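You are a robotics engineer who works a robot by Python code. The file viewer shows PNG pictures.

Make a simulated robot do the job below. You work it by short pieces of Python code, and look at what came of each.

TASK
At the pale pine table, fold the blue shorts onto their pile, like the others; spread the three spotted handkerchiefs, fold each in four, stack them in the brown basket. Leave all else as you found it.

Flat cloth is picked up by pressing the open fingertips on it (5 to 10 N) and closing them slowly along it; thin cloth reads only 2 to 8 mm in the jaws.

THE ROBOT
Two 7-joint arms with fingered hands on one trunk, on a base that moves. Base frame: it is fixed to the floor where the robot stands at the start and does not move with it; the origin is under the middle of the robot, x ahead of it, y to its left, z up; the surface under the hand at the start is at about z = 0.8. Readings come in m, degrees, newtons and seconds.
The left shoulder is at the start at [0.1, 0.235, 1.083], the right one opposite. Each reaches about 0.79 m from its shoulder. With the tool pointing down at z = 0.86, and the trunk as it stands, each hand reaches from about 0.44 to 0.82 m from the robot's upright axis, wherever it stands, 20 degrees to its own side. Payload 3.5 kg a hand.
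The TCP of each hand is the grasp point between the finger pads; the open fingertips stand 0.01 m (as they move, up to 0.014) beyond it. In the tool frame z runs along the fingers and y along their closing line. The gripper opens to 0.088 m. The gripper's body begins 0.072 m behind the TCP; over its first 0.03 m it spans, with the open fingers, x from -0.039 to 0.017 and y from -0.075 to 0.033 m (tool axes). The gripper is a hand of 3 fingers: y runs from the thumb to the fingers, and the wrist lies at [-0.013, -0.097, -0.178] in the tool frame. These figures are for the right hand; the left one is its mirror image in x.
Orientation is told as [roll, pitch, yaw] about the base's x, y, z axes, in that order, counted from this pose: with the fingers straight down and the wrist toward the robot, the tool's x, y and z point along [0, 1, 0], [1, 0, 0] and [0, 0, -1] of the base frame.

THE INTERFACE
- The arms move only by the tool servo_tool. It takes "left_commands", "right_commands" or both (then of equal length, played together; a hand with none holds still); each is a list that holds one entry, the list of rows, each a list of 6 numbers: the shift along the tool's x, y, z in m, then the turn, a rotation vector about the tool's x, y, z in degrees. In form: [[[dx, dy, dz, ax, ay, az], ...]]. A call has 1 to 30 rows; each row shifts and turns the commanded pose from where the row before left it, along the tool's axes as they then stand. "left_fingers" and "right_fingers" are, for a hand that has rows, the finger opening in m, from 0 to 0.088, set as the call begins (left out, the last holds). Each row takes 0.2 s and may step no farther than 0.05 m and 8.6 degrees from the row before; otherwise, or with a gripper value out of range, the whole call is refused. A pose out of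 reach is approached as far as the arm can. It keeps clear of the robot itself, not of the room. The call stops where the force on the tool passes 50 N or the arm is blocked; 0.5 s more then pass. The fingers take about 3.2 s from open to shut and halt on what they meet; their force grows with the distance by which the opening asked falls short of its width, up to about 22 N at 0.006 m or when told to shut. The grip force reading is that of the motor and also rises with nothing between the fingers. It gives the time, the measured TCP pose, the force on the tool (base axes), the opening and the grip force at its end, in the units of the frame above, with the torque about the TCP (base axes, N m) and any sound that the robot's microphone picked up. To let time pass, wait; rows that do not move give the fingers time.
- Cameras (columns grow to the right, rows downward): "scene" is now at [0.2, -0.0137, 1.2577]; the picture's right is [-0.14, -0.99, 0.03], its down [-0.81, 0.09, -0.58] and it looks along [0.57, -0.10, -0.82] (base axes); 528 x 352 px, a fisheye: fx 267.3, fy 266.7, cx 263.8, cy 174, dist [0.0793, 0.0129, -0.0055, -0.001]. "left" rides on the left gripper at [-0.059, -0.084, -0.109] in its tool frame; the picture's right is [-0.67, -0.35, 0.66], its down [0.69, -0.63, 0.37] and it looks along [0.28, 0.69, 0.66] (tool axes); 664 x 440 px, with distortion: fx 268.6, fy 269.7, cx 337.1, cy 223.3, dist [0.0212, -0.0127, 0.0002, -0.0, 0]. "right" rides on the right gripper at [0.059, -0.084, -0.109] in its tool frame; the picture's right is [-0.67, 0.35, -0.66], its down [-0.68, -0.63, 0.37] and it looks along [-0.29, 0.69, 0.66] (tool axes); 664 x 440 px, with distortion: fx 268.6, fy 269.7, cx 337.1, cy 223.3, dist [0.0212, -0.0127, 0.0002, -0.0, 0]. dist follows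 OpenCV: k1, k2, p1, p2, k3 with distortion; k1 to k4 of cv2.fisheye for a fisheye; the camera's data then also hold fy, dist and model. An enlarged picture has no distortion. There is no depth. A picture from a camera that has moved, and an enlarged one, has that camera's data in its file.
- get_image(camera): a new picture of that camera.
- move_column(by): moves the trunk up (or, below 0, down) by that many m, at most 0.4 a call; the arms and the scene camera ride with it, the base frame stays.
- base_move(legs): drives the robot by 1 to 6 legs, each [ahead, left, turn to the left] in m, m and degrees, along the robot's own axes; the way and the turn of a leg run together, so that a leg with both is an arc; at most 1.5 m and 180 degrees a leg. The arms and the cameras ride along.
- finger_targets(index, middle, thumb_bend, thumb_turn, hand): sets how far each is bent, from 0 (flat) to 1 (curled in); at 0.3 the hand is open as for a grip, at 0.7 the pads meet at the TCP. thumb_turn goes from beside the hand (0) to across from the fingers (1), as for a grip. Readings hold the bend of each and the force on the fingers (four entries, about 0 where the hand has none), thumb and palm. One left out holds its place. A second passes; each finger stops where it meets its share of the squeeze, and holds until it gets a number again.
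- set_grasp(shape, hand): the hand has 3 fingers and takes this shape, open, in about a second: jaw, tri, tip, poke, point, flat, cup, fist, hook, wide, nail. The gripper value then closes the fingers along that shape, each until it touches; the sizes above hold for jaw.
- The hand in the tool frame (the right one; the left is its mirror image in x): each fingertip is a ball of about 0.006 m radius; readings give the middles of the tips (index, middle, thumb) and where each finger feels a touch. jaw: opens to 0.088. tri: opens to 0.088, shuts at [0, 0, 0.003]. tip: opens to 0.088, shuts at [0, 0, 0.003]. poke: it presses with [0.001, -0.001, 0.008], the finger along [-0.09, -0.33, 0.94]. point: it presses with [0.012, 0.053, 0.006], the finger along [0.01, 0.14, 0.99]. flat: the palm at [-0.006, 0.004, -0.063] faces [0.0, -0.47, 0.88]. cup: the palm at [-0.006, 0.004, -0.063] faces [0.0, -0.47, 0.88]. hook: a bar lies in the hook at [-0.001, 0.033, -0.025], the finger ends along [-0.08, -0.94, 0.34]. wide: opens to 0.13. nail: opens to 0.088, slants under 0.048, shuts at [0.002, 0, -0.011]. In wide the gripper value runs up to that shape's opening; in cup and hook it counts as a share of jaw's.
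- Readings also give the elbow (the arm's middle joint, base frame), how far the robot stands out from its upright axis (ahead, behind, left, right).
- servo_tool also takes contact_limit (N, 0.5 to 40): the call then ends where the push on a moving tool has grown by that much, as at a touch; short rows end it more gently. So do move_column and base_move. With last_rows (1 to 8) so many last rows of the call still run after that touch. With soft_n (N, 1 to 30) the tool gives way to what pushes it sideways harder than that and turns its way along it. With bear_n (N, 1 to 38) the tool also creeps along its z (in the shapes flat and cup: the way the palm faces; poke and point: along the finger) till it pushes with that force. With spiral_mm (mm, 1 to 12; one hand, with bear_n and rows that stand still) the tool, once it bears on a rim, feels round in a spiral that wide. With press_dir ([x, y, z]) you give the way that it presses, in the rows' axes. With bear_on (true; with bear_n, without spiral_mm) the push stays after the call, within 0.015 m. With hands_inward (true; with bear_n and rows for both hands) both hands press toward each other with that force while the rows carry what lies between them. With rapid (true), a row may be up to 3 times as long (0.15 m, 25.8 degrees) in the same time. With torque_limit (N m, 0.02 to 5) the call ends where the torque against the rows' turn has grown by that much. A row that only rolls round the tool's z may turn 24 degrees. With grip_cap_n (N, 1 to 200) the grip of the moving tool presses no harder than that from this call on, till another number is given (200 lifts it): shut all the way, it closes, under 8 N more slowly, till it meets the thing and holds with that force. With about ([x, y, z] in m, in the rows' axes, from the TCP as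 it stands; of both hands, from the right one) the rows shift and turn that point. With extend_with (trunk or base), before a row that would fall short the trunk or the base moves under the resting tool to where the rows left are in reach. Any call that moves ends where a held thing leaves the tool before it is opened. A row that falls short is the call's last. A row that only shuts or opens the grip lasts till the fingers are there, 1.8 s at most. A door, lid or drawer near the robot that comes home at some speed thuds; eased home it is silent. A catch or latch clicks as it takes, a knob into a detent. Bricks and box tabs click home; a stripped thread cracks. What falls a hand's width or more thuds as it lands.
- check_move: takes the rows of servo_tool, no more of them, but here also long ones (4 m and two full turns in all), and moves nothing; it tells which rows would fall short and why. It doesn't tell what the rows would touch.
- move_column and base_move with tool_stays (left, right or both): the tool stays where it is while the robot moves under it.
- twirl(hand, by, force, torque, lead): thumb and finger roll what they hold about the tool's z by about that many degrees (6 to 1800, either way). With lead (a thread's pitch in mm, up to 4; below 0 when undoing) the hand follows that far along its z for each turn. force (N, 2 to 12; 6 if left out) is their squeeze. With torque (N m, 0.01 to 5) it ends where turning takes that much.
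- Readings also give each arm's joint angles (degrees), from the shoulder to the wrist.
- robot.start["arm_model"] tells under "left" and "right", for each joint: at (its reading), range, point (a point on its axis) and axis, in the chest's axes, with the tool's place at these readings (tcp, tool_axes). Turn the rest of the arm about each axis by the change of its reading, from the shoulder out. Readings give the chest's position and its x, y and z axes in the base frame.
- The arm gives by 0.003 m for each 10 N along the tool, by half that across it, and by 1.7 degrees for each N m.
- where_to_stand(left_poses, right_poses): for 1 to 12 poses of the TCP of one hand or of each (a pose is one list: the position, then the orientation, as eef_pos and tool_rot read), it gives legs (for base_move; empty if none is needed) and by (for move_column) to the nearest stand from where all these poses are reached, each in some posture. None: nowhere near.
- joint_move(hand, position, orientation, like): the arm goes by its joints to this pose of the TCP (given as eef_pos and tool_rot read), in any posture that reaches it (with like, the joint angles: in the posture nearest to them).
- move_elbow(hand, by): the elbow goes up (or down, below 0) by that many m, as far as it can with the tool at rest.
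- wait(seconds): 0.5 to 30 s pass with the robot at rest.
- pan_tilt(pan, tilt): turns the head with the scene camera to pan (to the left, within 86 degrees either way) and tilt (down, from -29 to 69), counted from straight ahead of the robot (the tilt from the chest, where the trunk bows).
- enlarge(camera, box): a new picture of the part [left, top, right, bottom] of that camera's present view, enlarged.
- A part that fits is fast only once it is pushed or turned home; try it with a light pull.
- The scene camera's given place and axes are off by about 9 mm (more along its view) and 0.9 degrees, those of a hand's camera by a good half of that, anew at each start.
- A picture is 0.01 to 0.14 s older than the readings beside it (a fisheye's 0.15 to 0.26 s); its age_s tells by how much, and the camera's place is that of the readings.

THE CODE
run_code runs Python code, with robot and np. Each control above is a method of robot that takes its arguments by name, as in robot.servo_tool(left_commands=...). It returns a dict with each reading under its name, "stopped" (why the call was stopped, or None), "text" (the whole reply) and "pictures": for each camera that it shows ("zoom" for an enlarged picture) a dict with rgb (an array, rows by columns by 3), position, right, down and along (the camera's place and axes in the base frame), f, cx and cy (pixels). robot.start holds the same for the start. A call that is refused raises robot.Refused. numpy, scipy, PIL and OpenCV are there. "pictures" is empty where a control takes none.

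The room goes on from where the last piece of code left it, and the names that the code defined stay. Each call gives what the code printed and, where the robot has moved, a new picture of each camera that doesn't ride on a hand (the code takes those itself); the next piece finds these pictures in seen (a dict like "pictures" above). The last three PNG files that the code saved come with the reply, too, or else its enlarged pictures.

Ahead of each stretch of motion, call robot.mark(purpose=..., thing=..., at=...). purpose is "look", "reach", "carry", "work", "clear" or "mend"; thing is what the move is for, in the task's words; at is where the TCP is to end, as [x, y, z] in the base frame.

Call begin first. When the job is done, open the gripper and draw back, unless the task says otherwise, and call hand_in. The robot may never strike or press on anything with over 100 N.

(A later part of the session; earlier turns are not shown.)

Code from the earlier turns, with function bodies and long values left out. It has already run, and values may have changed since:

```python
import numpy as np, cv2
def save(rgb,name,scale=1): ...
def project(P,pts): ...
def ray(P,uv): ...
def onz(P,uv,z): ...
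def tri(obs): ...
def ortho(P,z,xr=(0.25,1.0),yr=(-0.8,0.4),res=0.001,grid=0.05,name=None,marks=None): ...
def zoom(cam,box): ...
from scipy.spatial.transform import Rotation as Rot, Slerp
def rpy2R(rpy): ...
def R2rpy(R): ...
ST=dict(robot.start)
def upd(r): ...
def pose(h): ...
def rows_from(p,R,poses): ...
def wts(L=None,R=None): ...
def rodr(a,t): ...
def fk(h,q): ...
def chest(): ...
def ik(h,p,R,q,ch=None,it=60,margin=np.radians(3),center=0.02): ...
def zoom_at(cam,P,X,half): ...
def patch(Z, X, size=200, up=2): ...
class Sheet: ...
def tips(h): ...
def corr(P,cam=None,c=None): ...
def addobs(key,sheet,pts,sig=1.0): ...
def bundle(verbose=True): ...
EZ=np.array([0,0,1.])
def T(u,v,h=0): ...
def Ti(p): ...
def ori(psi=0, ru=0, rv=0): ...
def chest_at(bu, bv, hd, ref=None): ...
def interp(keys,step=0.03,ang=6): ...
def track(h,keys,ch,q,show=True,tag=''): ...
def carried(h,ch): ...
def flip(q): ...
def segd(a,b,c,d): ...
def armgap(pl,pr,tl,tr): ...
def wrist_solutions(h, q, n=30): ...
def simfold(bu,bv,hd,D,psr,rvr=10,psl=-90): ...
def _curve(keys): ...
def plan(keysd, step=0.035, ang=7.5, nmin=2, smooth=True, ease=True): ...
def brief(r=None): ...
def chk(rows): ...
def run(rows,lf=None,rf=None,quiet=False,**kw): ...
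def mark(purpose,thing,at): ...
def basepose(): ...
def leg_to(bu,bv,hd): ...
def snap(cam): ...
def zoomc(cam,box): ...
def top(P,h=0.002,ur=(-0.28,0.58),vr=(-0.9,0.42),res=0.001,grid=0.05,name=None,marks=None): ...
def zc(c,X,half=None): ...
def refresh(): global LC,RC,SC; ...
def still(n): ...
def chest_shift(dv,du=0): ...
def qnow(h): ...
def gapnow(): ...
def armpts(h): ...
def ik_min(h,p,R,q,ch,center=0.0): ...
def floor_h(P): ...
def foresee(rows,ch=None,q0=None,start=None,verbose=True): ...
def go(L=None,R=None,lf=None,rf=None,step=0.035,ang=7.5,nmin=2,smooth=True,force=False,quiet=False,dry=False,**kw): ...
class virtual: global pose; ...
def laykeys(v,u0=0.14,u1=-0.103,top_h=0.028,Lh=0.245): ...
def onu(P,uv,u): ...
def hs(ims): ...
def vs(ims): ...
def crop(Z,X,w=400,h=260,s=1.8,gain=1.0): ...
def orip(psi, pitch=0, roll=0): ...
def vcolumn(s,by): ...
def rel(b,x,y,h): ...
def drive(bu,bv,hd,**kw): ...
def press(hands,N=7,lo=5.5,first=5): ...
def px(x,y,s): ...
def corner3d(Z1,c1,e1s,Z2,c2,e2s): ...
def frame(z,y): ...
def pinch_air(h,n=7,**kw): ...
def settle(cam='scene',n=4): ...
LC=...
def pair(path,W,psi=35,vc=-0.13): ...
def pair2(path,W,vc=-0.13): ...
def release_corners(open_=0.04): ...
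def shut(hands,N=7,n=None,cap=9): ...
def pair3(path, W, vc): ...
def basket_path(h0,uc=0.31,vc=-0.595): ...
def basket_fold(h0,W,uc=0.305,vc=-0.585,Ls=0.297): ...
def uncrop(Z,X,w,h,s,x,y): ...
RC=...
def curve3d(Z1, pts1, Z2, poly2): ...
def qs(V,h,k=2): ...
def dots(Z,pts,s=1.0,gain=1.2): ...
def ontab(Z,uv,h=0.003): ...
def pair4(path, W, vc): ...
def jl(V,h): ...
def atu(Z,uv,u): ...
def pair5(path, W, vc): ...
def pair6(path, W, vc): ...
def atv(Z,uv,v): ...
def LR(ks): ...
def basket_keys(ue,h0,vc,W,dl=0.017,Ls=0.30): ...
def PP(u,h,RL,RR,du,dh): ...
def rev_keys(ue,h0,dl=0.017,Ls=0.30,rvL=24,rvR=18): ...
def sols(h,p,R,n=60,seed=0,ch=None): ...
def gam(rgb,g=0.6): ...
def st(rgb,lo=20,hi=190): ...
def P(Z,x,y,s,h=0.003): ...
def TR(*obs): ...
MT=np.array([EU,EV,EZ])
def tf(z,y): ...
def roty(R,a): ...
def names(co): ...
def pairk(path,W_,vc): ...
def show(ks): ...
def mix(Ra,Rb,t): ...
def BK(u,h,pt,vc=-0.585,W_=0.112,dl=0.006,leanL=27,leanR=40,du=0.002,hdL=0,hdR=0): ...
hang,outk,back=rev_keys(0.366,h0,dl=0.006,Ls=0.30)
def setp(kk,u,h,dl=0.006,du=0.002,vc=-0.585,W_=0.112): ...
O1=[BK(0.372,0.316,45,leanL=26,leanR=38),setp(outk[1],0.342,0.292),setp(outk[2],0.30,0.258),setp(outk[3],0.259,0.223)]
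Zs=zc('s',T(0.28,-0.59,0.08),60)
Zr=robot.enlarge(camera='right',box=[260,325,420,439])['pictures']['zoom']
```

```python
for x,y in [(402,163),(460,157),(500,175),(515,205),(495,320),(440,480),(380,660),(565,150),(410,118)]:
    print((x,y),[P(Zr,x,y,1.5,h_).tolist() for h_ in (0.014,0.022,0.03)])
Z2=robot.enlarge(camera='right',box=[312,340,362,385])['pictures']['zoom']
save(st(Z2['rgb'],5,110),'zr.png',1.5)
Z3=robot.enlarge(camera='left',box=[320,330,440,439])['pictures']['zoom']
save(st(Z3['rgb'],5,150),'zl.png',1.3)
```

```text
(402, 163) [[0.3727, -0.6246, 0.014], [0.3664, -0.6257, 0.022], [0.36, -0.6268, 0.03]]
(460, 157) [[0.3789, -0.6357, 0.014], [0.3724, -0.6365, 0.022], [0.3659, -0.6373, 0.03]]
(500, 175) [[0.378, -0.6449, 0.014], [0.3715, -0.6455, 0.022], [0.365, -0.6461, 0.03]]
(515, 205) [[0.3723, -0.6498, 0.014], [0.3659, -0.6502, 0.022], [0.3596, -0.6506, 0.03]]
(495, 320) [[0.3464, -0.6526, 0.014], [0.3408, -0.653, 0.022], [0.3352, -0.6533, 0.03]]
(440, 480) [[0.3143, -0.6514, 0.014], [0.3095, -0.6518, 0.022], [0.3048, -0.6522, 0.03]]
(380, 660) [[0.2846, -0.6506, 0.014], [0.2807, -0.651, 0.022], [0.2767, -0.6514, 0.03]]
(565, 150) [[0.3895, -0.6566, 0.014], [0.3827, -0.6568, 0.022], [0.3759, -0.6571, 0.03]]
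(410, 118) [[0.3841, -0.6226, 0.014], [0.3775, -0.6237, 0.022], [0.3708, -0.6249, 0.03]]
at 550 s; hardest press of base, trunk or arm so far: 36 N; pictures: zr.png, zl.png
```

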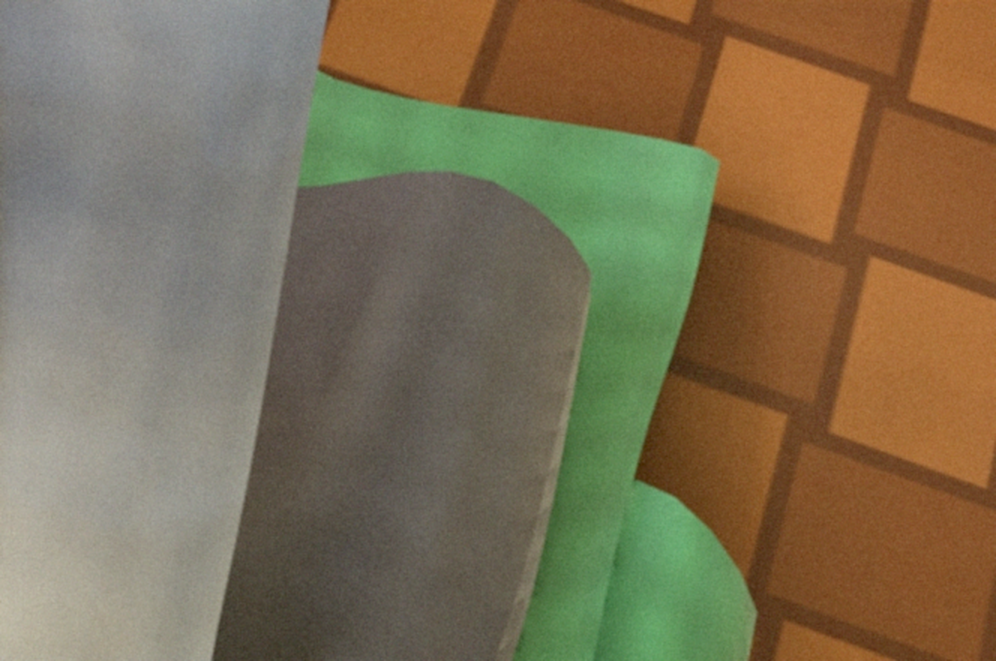

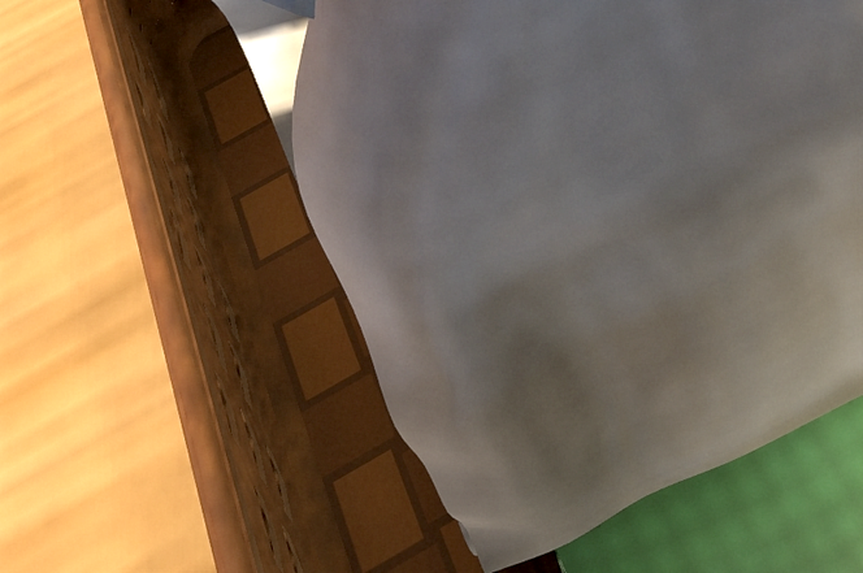

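```python
mark('work','gray spotted handkerchief',T(0.333,-0.641,0.07))
O2=[setp(outk[4],0.227,0.191,dl=0.002,du=0.001),setp(outk[6],0.216,0.171,dl=0,du=0)]
B1=[setp(back[0],0.25,0.159,du=0,dl=0),setp(back[1],0.292,0.133,du=-0.001,dl=0),setp(back[2],0.32,0.10,du=-0.001,dl=0)]
go(**LR(O2+B1),step=0.016,quiet=True)
refresh()
Zs=zc('s',T(0.29,-0.59,0.04),50)
save(st(Zs['rgb'],5,200),'zs.png',1.7); save(RC['rgb'],'rc.png',1.5); save(LC['rgb'],'lc.png',1.5)
brief()
```

```text
l uvh [ 0.3202 -0.5292  0.0998] rpy [ -8.4 -26.3 -12. ] F [1.7, -0.4, 1.6] open 0.0 grip 9.4 ff [0.1, 0.1, 0.0, 0.1, 0.0, 0.0] q [ 110   25 -113   52   50  -23  102]
r uvh [ 0.3193 -0.6405  0.1008] rpy [ 39.  -10.8 -14. ] F [-0.2, 1.9, 0.1] open 0.0 grip 8.9 ff [0.0, 0.1, 0.0, 0.0, 0.1, 0.0] q [ 118   37 -140   61  125    7   62]
t 554.1 base [0.0661, -0.5175, -7.5] chest [0.1075, -0.5256, 1.0762]
at 554 s; hardest press of base, trunk or arm so far: 36 N; pictures: scene, zs.png, rc.png, lc.png
```

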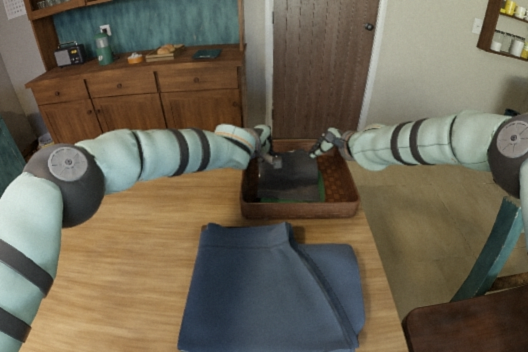

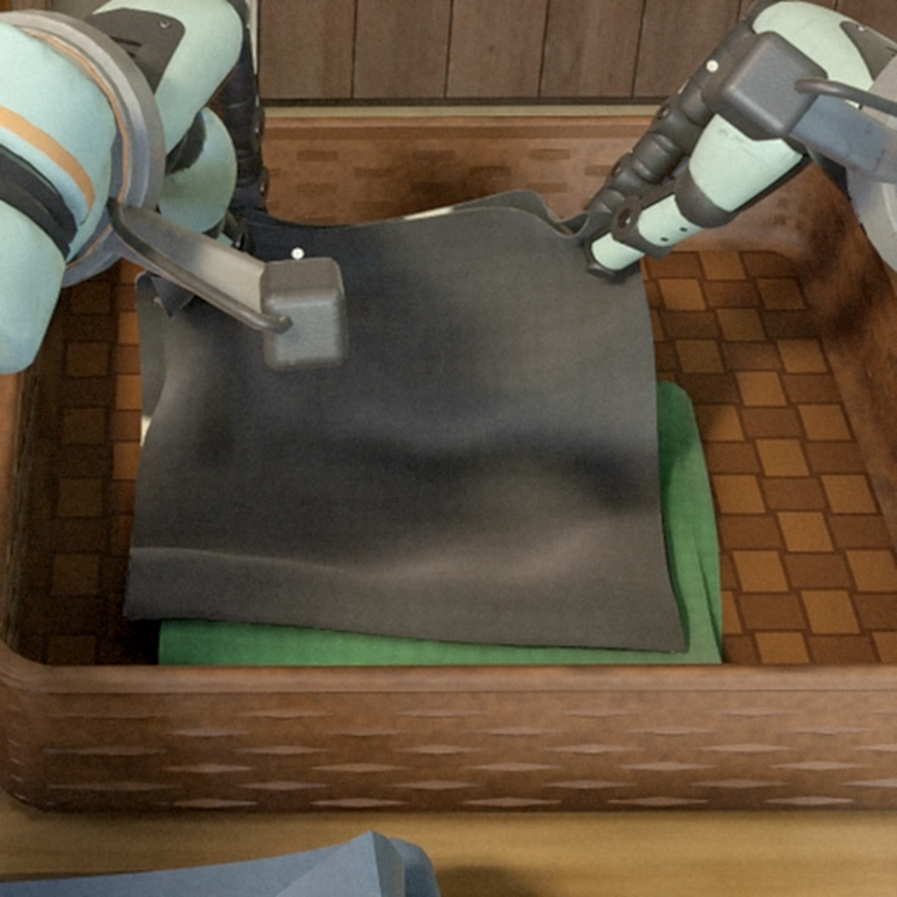

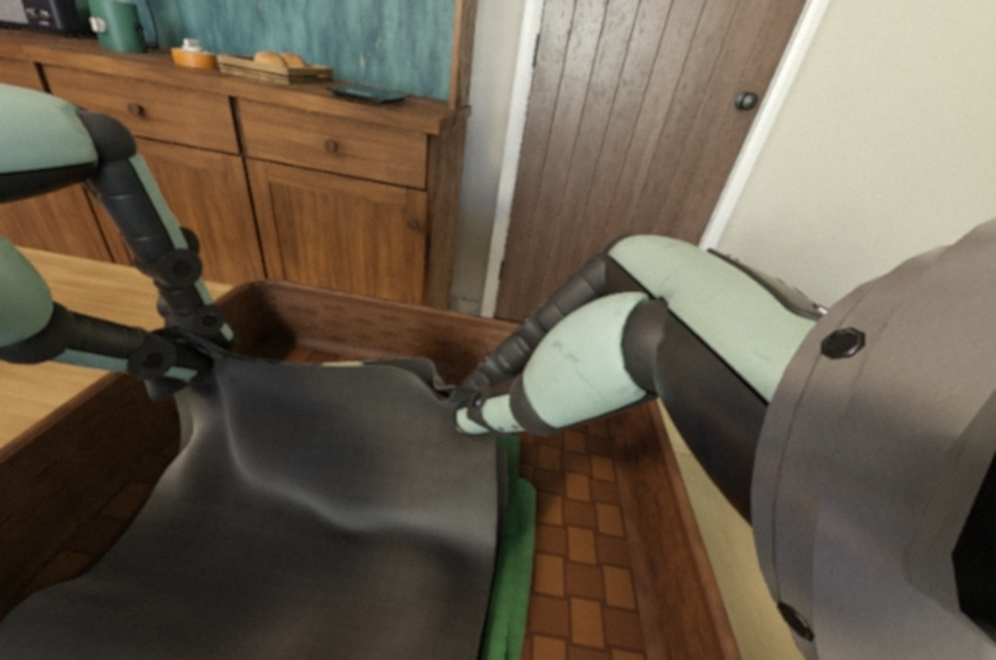

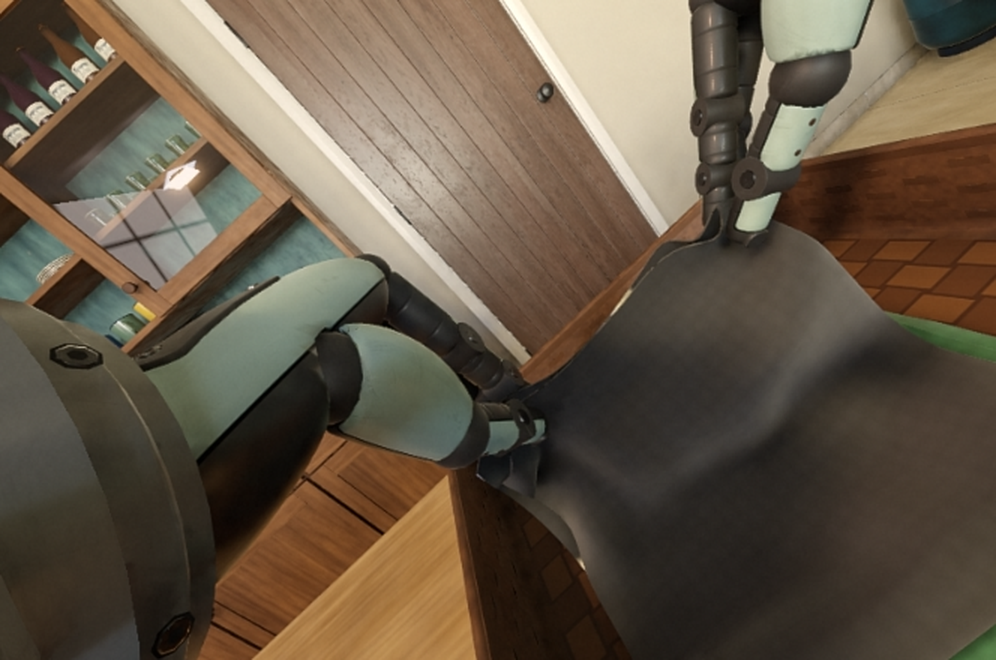

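```python
print('crease',P(Zs,125,615,1.7,0.028),P(Zs,688,651,1.7,0.028))
B2=[setp(back[2],0.342,0.074,du=0,dl=0)]
go(**LR(B2),step=0.012,dry=True)
```

```text
crease [ 0.2306 -0.499   0.028 ] [ 0.2153 -0.653   0.028 ]
foresee {'left': {'arm': 0.116, 'cam': 0.071, 'err': np.float64(0.0), 'q': [106, 14, -123, 31, 75, -11, 79], 'elb': [-0.06, -0.34, 0.27]}, 'right': {'arm': 0.114, 'cam': 0.108, 'err': np.float64(0.0), 'q': [100, 37, -108, 45, 117, -9, 52], 'elb': [-0.06, -0.81, 0.28]}} gap 0.060
3 rows: every row is in reach
at 554 s; hardest press of base, trunk or arm so far: 36 N; pictures: scene
```

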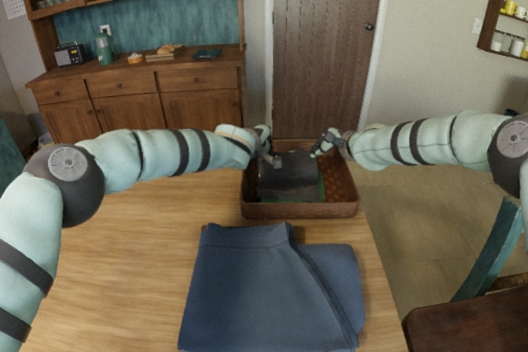

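```python
B2=[setp(back[2],0.347,0.066,du=-0.003,dl=0)]
go(**LR(B2),step=0.012,quiet=True)
mark('clear','gray spotted handkerchief',T(0.33,-0.66,0.12))
pl,Rl=pose('left'); pr,Rr=pose('right')
go(L=[(pl+0.003*EZ,Rl)],R=[(pr+0.003*EZ,Rr)],lf=0.034,rf=0.034,nmin=7,quiet=True)
refresh()
Zs=zc('s',T(0.3,-0.59,0.04),50)
save(st(Zs['rgb'],5,200),'zs.png',1.7); save(RC['rgb'],'rc.png',1.5); save(LC['rgb'],'lc.png',1.5)
brief()
```

```text
l uvh [ 0.3497 -0.5292  0.0677] rpy [ -8.3 -26.6 -12. ] F [1.3, -0.2, 1.8] open 0.0328 grip 0.2 ff [0.0, 0.0, 0.0, 0.0, 0.1, 0.1] q [ 104   12 -122   25   92  -11   60]
r uvh [ 0.3434 -0.6406  0.0691] rpy [ 39.  -10.6 -13.5] F [1.2, 2.2, -1.3] open 0.0325 grip 0.1 ff [0.1, 0.0, 0.0, 0.0, 0.1, 0.0] q [ 100   37 -108   45  115   -8   52]
t 558.7 base [0.0661, -0.5175, -7.5] chest [0.1073, -0.5257, 1.0769]
at 559 s; hardest press of base, trunk or arm so far: 36 N; pictures: scene, zs.png, rc.png, lc.png
```

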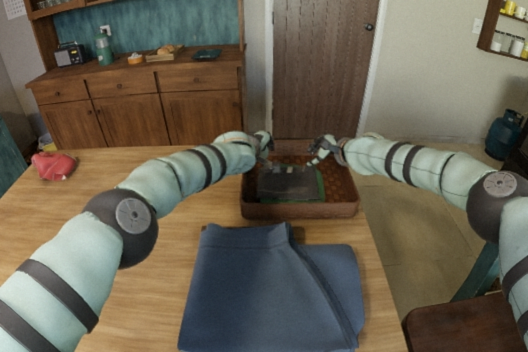

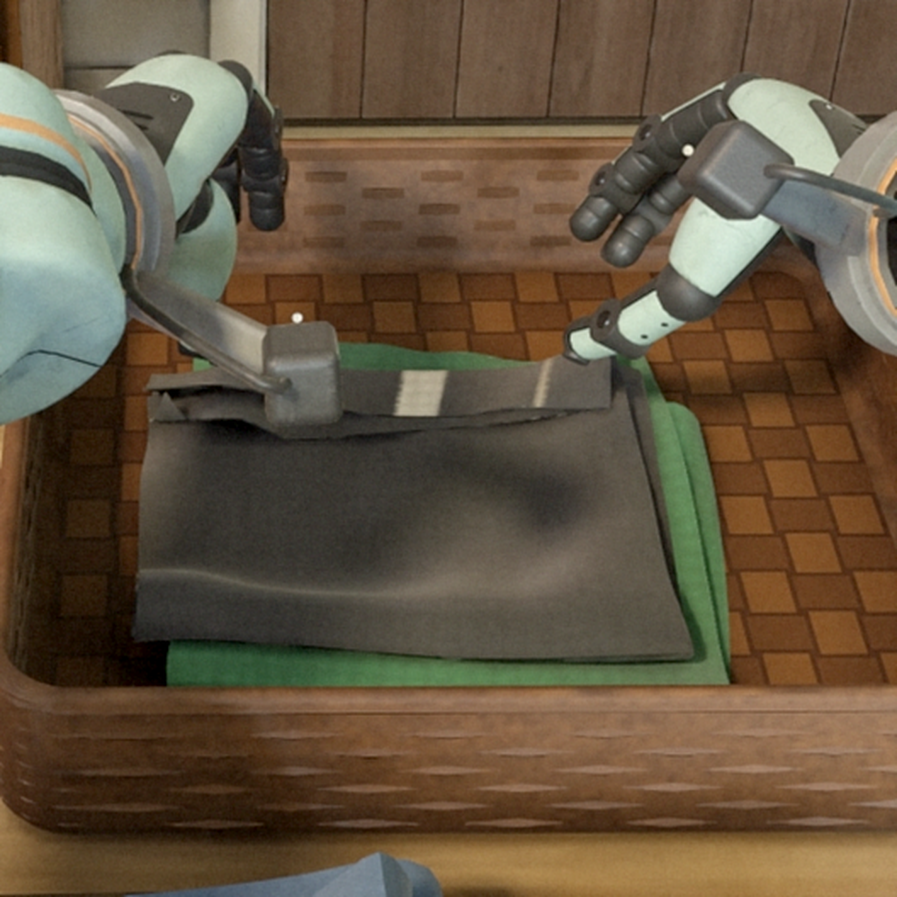

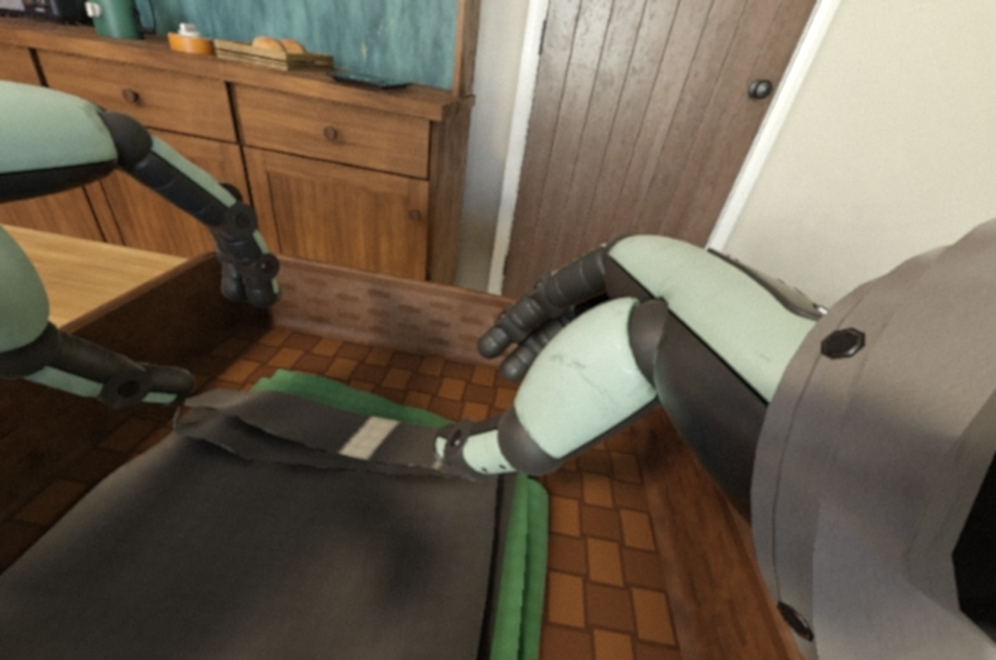

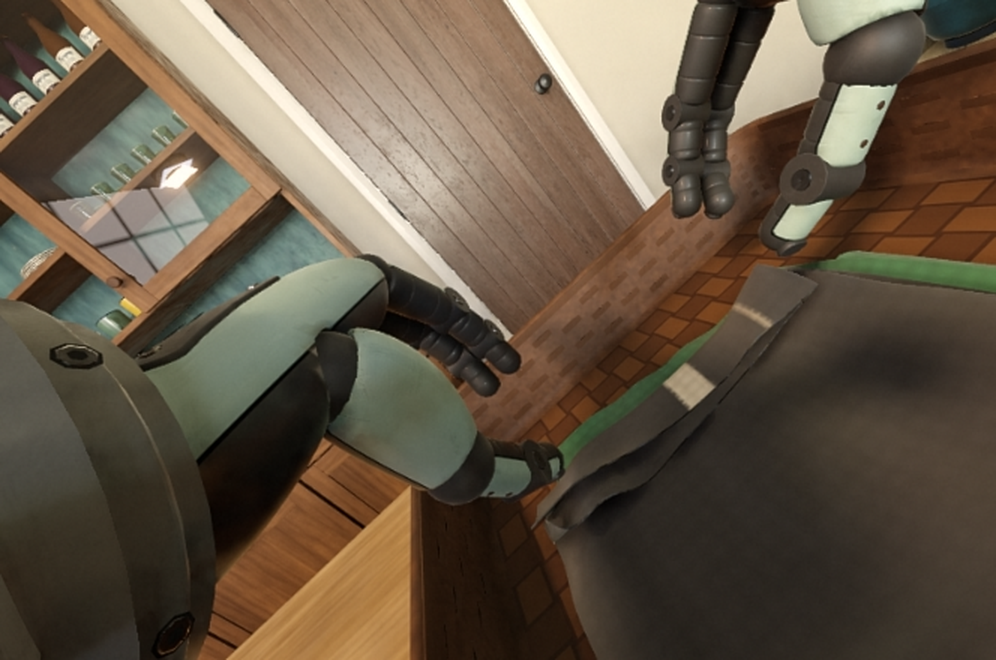

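```python
Zl=zc('l',T(0.335,-0.59,0.035),135); Zr=zc('r',T(0.335,-0.57,0.035),125); Zs=zc('s',T(0.335,-0.58,0.035),32)
save(st(Zl['rgb'],5,160),'zl.png',1.5); save(st(Zr['rgb'],5,140),'zr.png',1.5); save(st(Zs['rgb'],5,150),'zs.png',1.8)
```

```text
at 559 s; hardest press of base, trunk or arm so far: 36 N; pictures: zl.png, zr.png, zs.png
```

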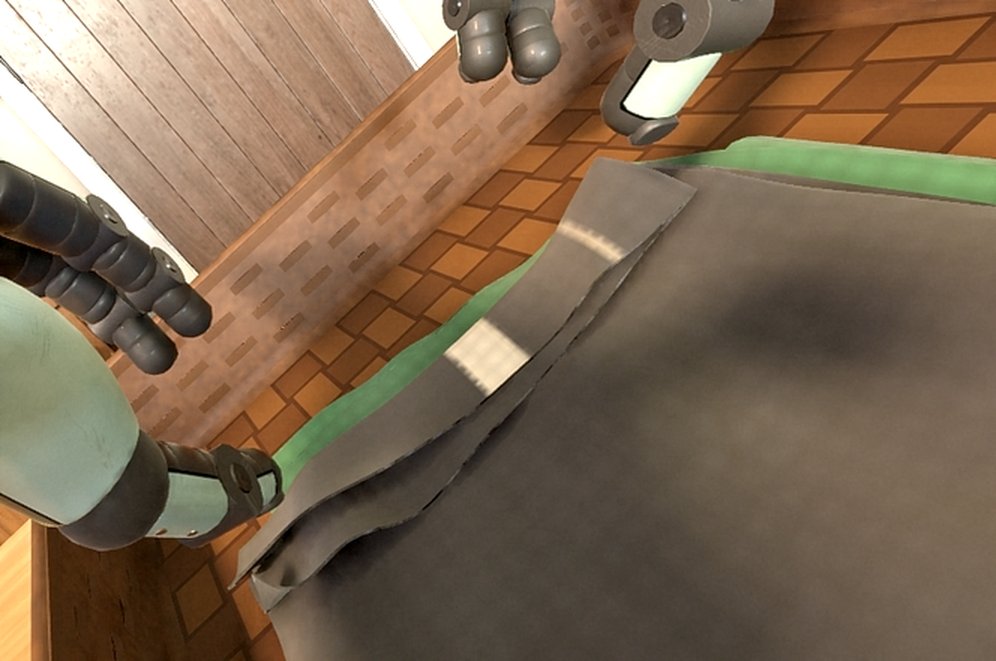

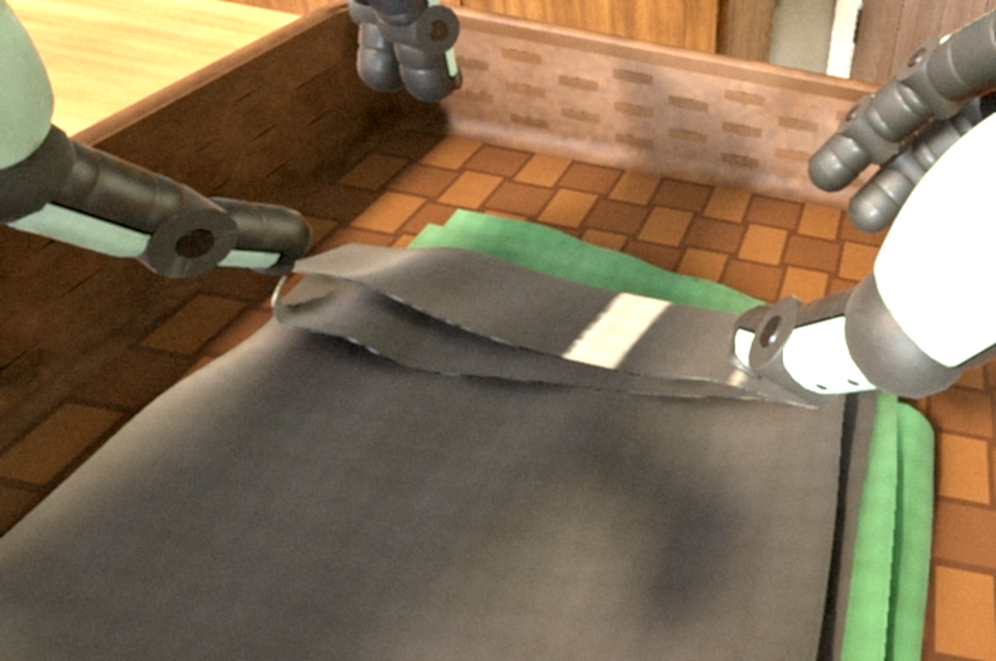

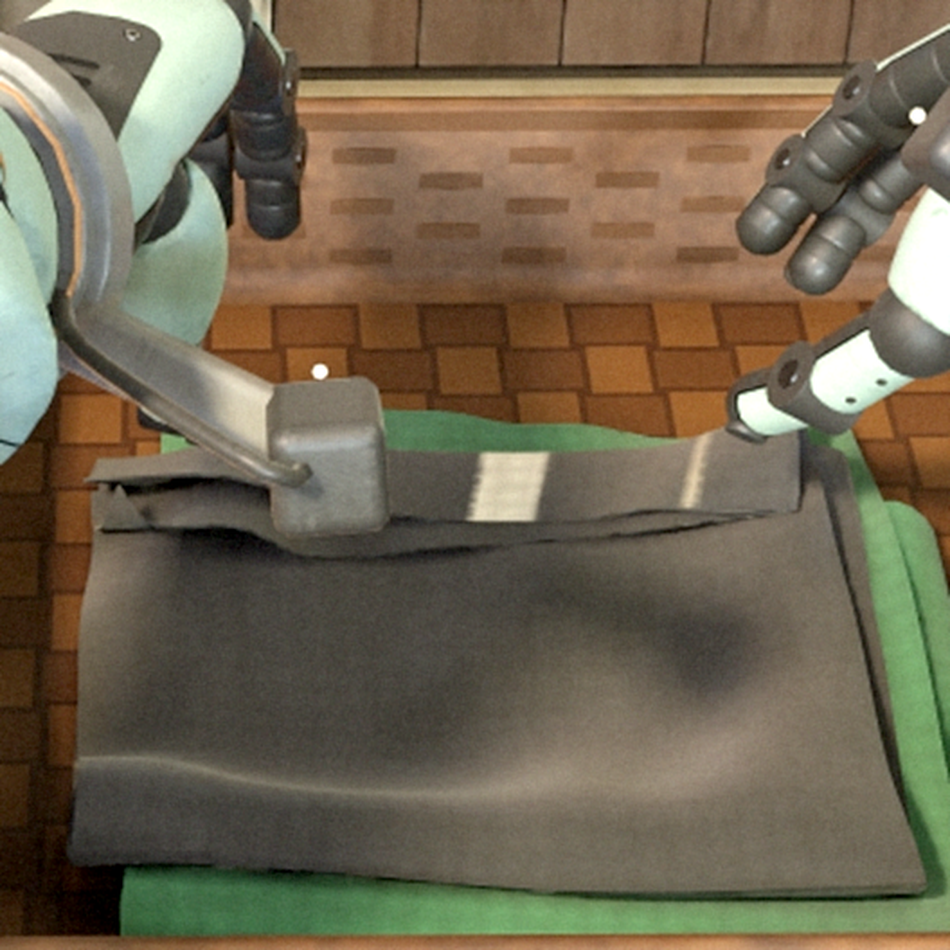

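```python
print('Q tip',TR((Zs,px(799,511,1.8)),(Zl,px(697,187,1.5)),(Zr,px(818,407,1.5))))
print('Q fold',TR((Zs,px(798,433,1.8)),(Zl,px(598,157,1.5))))
print('white edge L',TR((Zs,px(468,520,1.8)),(Zl,px(490,395,1.5)),(Zr,px(563,357,1.5))))
print('white edge R',TR((Zs,px(537,521,1.8)),(Zl,px(531,357,1.5)),(Zr,px(614,368,1.5))))
print('white fold L',TR((Zs,px(480,453,1.8)),(Zl,px(445,352,1.5)),(Zr,px(620,294,1.5))))
print('thin edge',TR((Zs,px(690,508,1.8)),(Zl,px(620,262,1.5))))
print('G tip',TR((Zs,px(85,482,1.8)),(Zl,px(230,588,1.5)),(Zr,px(294,266,1.5))))
print('F fold',TR((Zs,px(98,530,1.8)),(Zl,px(265,612,1.5)),(Zr,px(277,318,1.5))))
polyR=[px(x,y,1.5) for x,y in [(283,322),(345,340),(400,364),(450,375),(530,381),(620,392),(720,398),(800,404)]]
ptsL=[px(x,y,1.5) for x,y in [(345,545),(418,515),(470,458),(530,393),(580,335),(640,255)]]
for o_ in curve3d(Zl,ptsL,Zr,polyR): print('lower edge',o_)
print('lower half corner',P(Zs,843,452,1.8,0.02))
```

```text
Q tip (array([ 0.3349, -0.6467,  0.0263]), [[0.0, -3.2], [-2.0, 1.3], [0.8, 4.3]])
Q fold (array([ 0.3595, -0.6493,  0.0299]), [[-0.8, -7.6], [6.7, 4.0]])
white edge L (array([ 0.3433, -0.5803,  0.0169]), [[1.5, -1.2], [-3.1, 0.4], [0.0, 3.0]])
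white edge R (array([ 0.3421, -0.5942,  0.0177]), [[0.3, -1.6], [-2.4, 0.0], [0.4, 3.3]])
white fold L (array([ 0.3694, -0.585 ,  0.0146]), [[1.8, -1.6], [-2.2, 0.9], [-0.1, 2.4]])
thin edge (array([ 0.3396, -0.6252,  0.0218]), [[-0.1, 0.6], [-0.4, -0.5]])
G tip (array([ 0.358 , -0.4988,  0.0157]), [[-1.9, -0.5], [1.4, -2.1], [-1.0, 0.9]])
F fold (array([ 0.3459, -0.5028,  0.0116]), [[1.0, 1.0], [1.6, 1.9], [-0.1, -3.4]])
lower edge (array([ 0.3353, -0.5304,  0.0207]), 0.5)
lower edge (array([ 0.3408, -0.5478,  0.0068]), 0.3)
lower edge (array([ 0.3428, -0.5673,  0.0064]), 0.4)
lower edge (array([ 0.3445, -0.5901,  0.0067]), 0.2)
lower edge (array([ 0.3473, -0.6107,  0.0064]), 0.2)
lower edge (array([ 0.344 , -0.6333,  0.0149]), 0.3)
lower half corner [ 0.361  -0.6604  0.02  ]
at 559 s; hardest press of base, trunk or arm so far: 36 N; pictures: none, as the robot has not moved
```

```python
Zl2=zc('l',T(0.343,-0.528,0.016),60); Zr2=zc('r',T(0.343,-0.528,0.016),45); Zs2=zc('s',T(0.343,-0.53,0.016),14)
save(st(Zl2['rgb'],5,140),'zl.png',1.5); save(st(Zr2['rgb'],5,130),'zr.png',1.5); save(st(Zs2['rgb'],5,120),'zs.png',1.6)
print(Ti(Zl2['position']),Ti(Zr2['position']),Ti(Zs2['position']))
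```

```text
[ 0.2104 -0.5449  0.1381] [ 0.2279 -0.6441  0.173 ] [-0.2356 -0.5178  0.4789]
at 559 s; hardest press of base, trunk or arm so far: 36 N; pictures: zl.png, zr.png, zs.png
```

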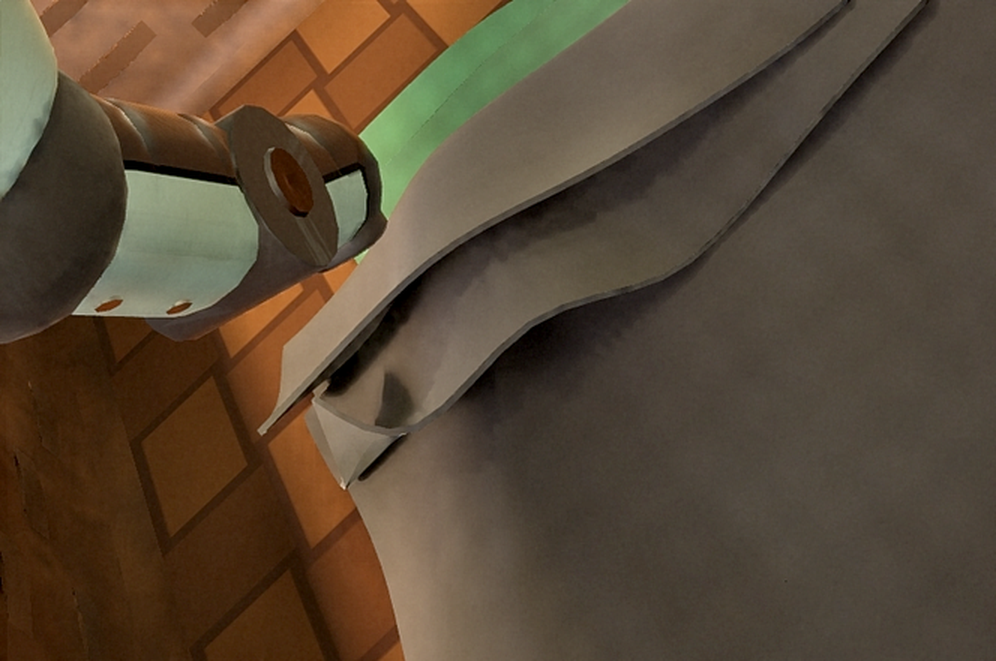

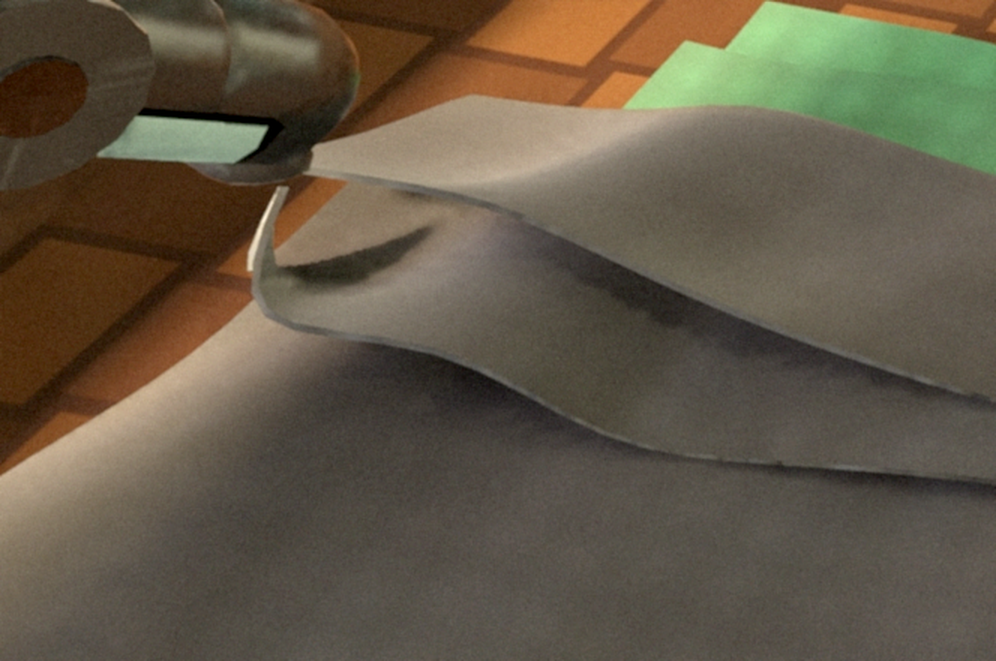

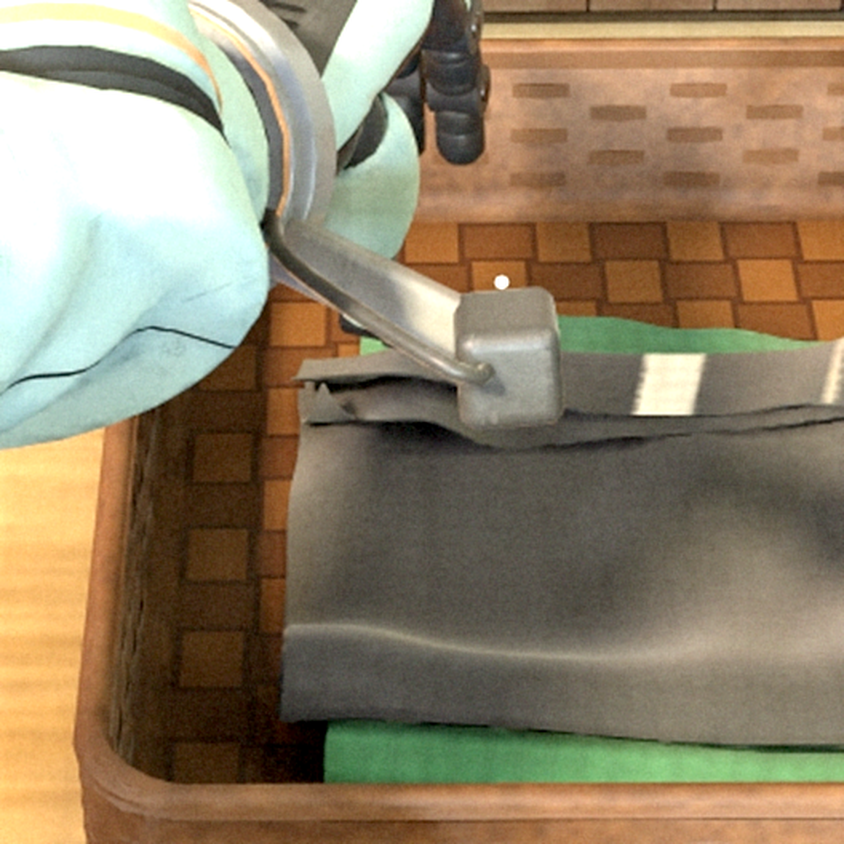

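```python
print('arch',TR((Zl2,px(545,315,1.5)),(Zr2,px(430,352,1.5))))
print('touch',TR((Zl2,px(680,270,1.5)),(Zr2,px(675,455,1.5))))
print('left low',TR((Zl2,px(425,425,1.5)),(Zr2,px(275,320,1.5))))
print('F tip',TR((Zl2,px(315,395,1.5)),(Zr2,px(282,190,1.5))))
print('G tip',TR((Zl2,px(261,433,1.5)),(Zr2,px(300,170,1.5))))
print('outer fold end',TR((Zl2,px(284,345,1.5)),(Zr2,px(468,96,1.5))))
print('outer arch',TR((Zl2,px(462,242,1.5)),(Zr2,px(490,205,1.5))))
polyR=[px(x,y,1.5) for x,y in [(275,320),(330,333),(380,341),(430,352),(480,372),(540,400),(610,435),(675,455),(780,463),(900,472),(995,485)]]
ptsL=[px(x,y,1.5) for x,y in [(440,412),(470,380),(505,343),(545,315),(590,300),(640,287),(680,270),(720,235),(780,165),(860,70)]]
for o_ in curve3d(Zl2,ptsL,Zr2,polyR): print(o_)
```

```text
arch (array([ 0.3308, -0.5335,  0.0263]), [[-7.5, -4.4], [0.6, 9.8]])
touch (array([ 0.3378, -0.5469,  0.01  ]), [[0.0, 0.0], [-0.0, -0.0]])
left low (array([ 0.3342, -0.5166,  0.0228]), [[-4.2, -2.5], [0.5, 5.5]])
F tip (array([ 0.3467, -0.508 ,  0.0243]), [[-3.3, -1.9], [0.7, 4.4]])
G tip (array([ 0.3587, -0.4973,  0.0143]), [[2.4, 1.3], [-0.6, -3.1]])
outer fold end (array([ 0.3738, -0.5028,  0.0107]), [[-3.1, -1.8], [0.7, 4.2]])
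outer arch (array([ 0.3427, -0.5314,  0.0304]), [[-10.5, -6.1], [1.4, 14.0]])
(array([ 0.3379, -0.518 ,  0.0182]), 0.4)
(array([ 0.3379, -0.5227,  0.0187]), 0.9)
(array([ 0.3363, -0.5283,  0.0205]), 0.4)
(array([ 0.3354, -0.5334,  0.0204]), 1.3)
(array([ 0.3357, -0.5378,  0.0175]), 1.0)
(array([ 0.3363, -0.5425,  0.0136]), 0.9)
(array([ 0.3381, -0.5469,  0.0097]), 0.5)
(array([ 0.3421, -0.5529,  0.0054]), 0.6)
(array([ 0.3429, -0.5632,  0.0059]), 0.9)
(array([ 0.3391, -0.576 ,  0.0116]), 3.4)
at 559 s; hardest press of base, trunk or arm so far: 36 N; pictures: none, as the robot has not moved
```

```python
mark('mend','gray spotted handkerchief',T(0.28,-0.545,0.06))
RF=tf((0.30,0.25,-0.92),(0.92,0.19,0.35))
print(np.round(MT@RF,2))
kl=[(T(0.335,-0.52,0.105),pose('left')[1]),(T(0.29,-0.42,0.17),orip(-32,22))]
kr=[(T(0.33,-0.635,0.092),mix(pose('right')[1],RF,0.25)),(T(0.275,-0.552,0.068),RF)]
go(L=kl,R=kr,dry=True)
```

```text
[[-0.26  0.92  0.3 ]
 [ 0.95  0.19  0.25]
 [ 0.17  0.35 -0.92]]
foresee {'left': {'arm': 0.119, 'cam': 0.073, 'err': np.float64(0.0), 'q': [130, 37, -144, 66, 53, 12, 86], 'elb': [-0.08, -0.25, 0.42]}, 'right': {'arm': 0.117, 'cam': 0.079, 'err': np.float64(0.004), 'q': [122, 25, -144, 66, 160, 13, 1], 'elb': [-0.07, -0.73, 0.37]}} gap 0.054
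7 rows: every row is in reach
at 559 s; hardest press of base, trunk or arm so far: 36 N; pictures: scene
```

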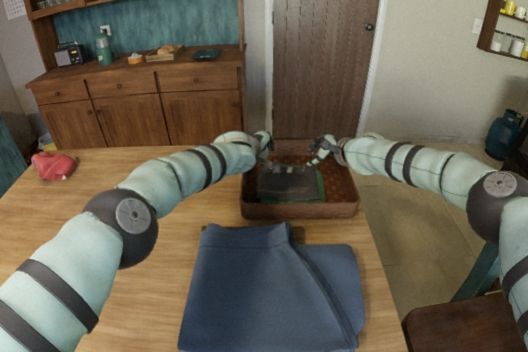

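```python
def leanori(hd,pt,lean):
    z=np.array([0,np.sin(np.radians(lean)),-np.cos(np.radians(lean))]); y=np.array([1.,0,0])
    M_=Rot.from_euler('z',hd,degrees=True).as_matrix()@Rot.from_euler('y',-pt,degrees=True).as_matrix()
    return tf(M_@z,M_@y)
RF=leanori(10,5,14)
kr=[(T(0.33,-0.635,0.09),mix(pose('right')[1],RF,0.25)),(T(0.262,-0.556,0.062),RF)]
go(L=kl,R=kr,dry=True)
V=virtual(); V.go(L=kl,R=kr); V.go(R=[(T(0.26,-0.55,0.012),RF),(T(0.33,-0.552,0.022),RF),(T(0.32,-0.675,0.022),RF)]); print(qs(V,'right'))
```

```text
foresee {'left': {'arm': 0.119, 'cam': 0.073, 'err': np.float64(0.0), 'q': [130, 37, -144, 66, 53, 12, 86], 'elb': [-0.08, -0.25, 0.42]}, 'right': {'arm': 0.119, 'cam': 0.104, 'err': np.float64(0.0), 'q': [112, 33, -116, 60, 108, -25, 56], 'elb': [-0.06, -0.77, 0.33]}} gap 0.058
7 rows: every row is in reach
foresee {'left': {'arm': 0.119, 'cam': 0.073, 'err': np.float64(0.0), 'q': [130, 37, -144, 66, 53, 12, 86], 'elb': [-0.08, -0.25, 0.42]}, 'right': {'arm': 0.119, 'cam': 0.104, 'err': np.float64(0.0), 'q': [112, 33, -116, 60, 108, -25, 56], 'elb': [-0.06, -0.77, 0.33]}} gap 0.058
foresee {'left': {'arm': 0.239, 'cam': 0.17, 'err': np.float64(0.0), 'q': [130, 37, -144, 66, 53, 12, 86], 'elb': [-0.08, -0.25, 0.42]}, 'right': {'arm': 0.103, 'cam': 0.055, 'err': np.float64(0.016), 'q': [92, 28, -84, 21, 129, -42, 5], 'elb': [-0.06, -0.77, 0.24]}} gap 0.097
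r [[111, 32, -117, 59, 107, -24, 57], [108, 29, -119, 56, 104, -20, 59], [99, 21, -102, 32, 118, -33, 33], [97, 16, -93, 19, 121, -36, 22], [95, 19, -90, 19, 123, -38, 16], [93, 21, -83, 11, 130, -44, 3], [92, 28, -84, 21, 129, -42, 5]]
None
at 559 s; hardest press of base, trunk or arm so far: 36 N; pictures: scene
```

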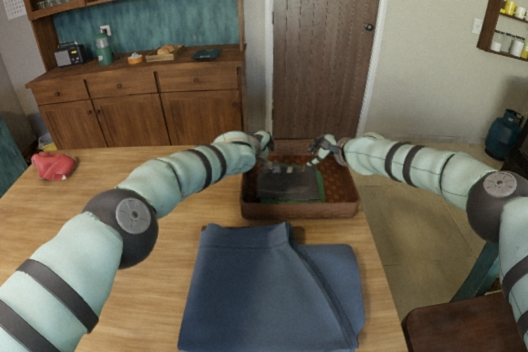

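```python
go(L=kl,R=kr,quiet=True)
r_=robot.finger_targets(index=0.2,middle=1.0,thumb_bend=0.0,thumb_turn=0.0,hand='right')
ST.update({k_:v_ for k_,v_ in r_.items() if k_!='pictures'})
print(r_['right_fingertips'],r_['right_bend'])
refresh()
print([np.round(Ti(t),4).tolist() for t in tips('right')])
Zs=zc('s',T(0.3,-0.57,0.05),50)
save(st(Zs['rgb'],5,200),'zs.png',1.5); save(RC['rgb'],'rc.png',1.5); save(LC['rgb'],'lc.png',1.5)
brief()
```

```text
[[0.0056, 0.0573, -0.0021], [-0.0089, -0.007, -0.0132], [0.0153, -0.0659, -0.0071]] [0.26, 0.8, 0.03, 0.86]
[[0.3174, -0.5414, 0.0704], [0.2564, -0.5687, 0.0721], [0.1944, -0.5538, 0.0671]]
l uvh [ 0.2873 -0.4195  0.1708] rpy [ -0.3 -22.  -32.3] F [1.0, -0.9, 1.3] open 0.0328 grip 0.1 ff [0.1, 0.0, 0.1, 0.0, 0.0, 0.1] q [ 130   39 -141   68   50   10   88]
r uvh [ 0.2622 -0.5557  0.0621] rpy [14.2 -4.9  9.5] F [-0.5, 1.4, -0.5] open 0.1084 grip 0.1 ff [0.0, 0.0, 0.0, 0.1, 0.0, 0.0] q [ 113   33 -118   61  107  -24   58]
t 563.4 base [0.0661, -0.5175, -7.5] chest [0.1068, -0.5248, 1.0778]
at 563 s; hardest press of base, trunk or arm so far: 36 N; pictures: scene, zs.png, rc.png, lc.png
```

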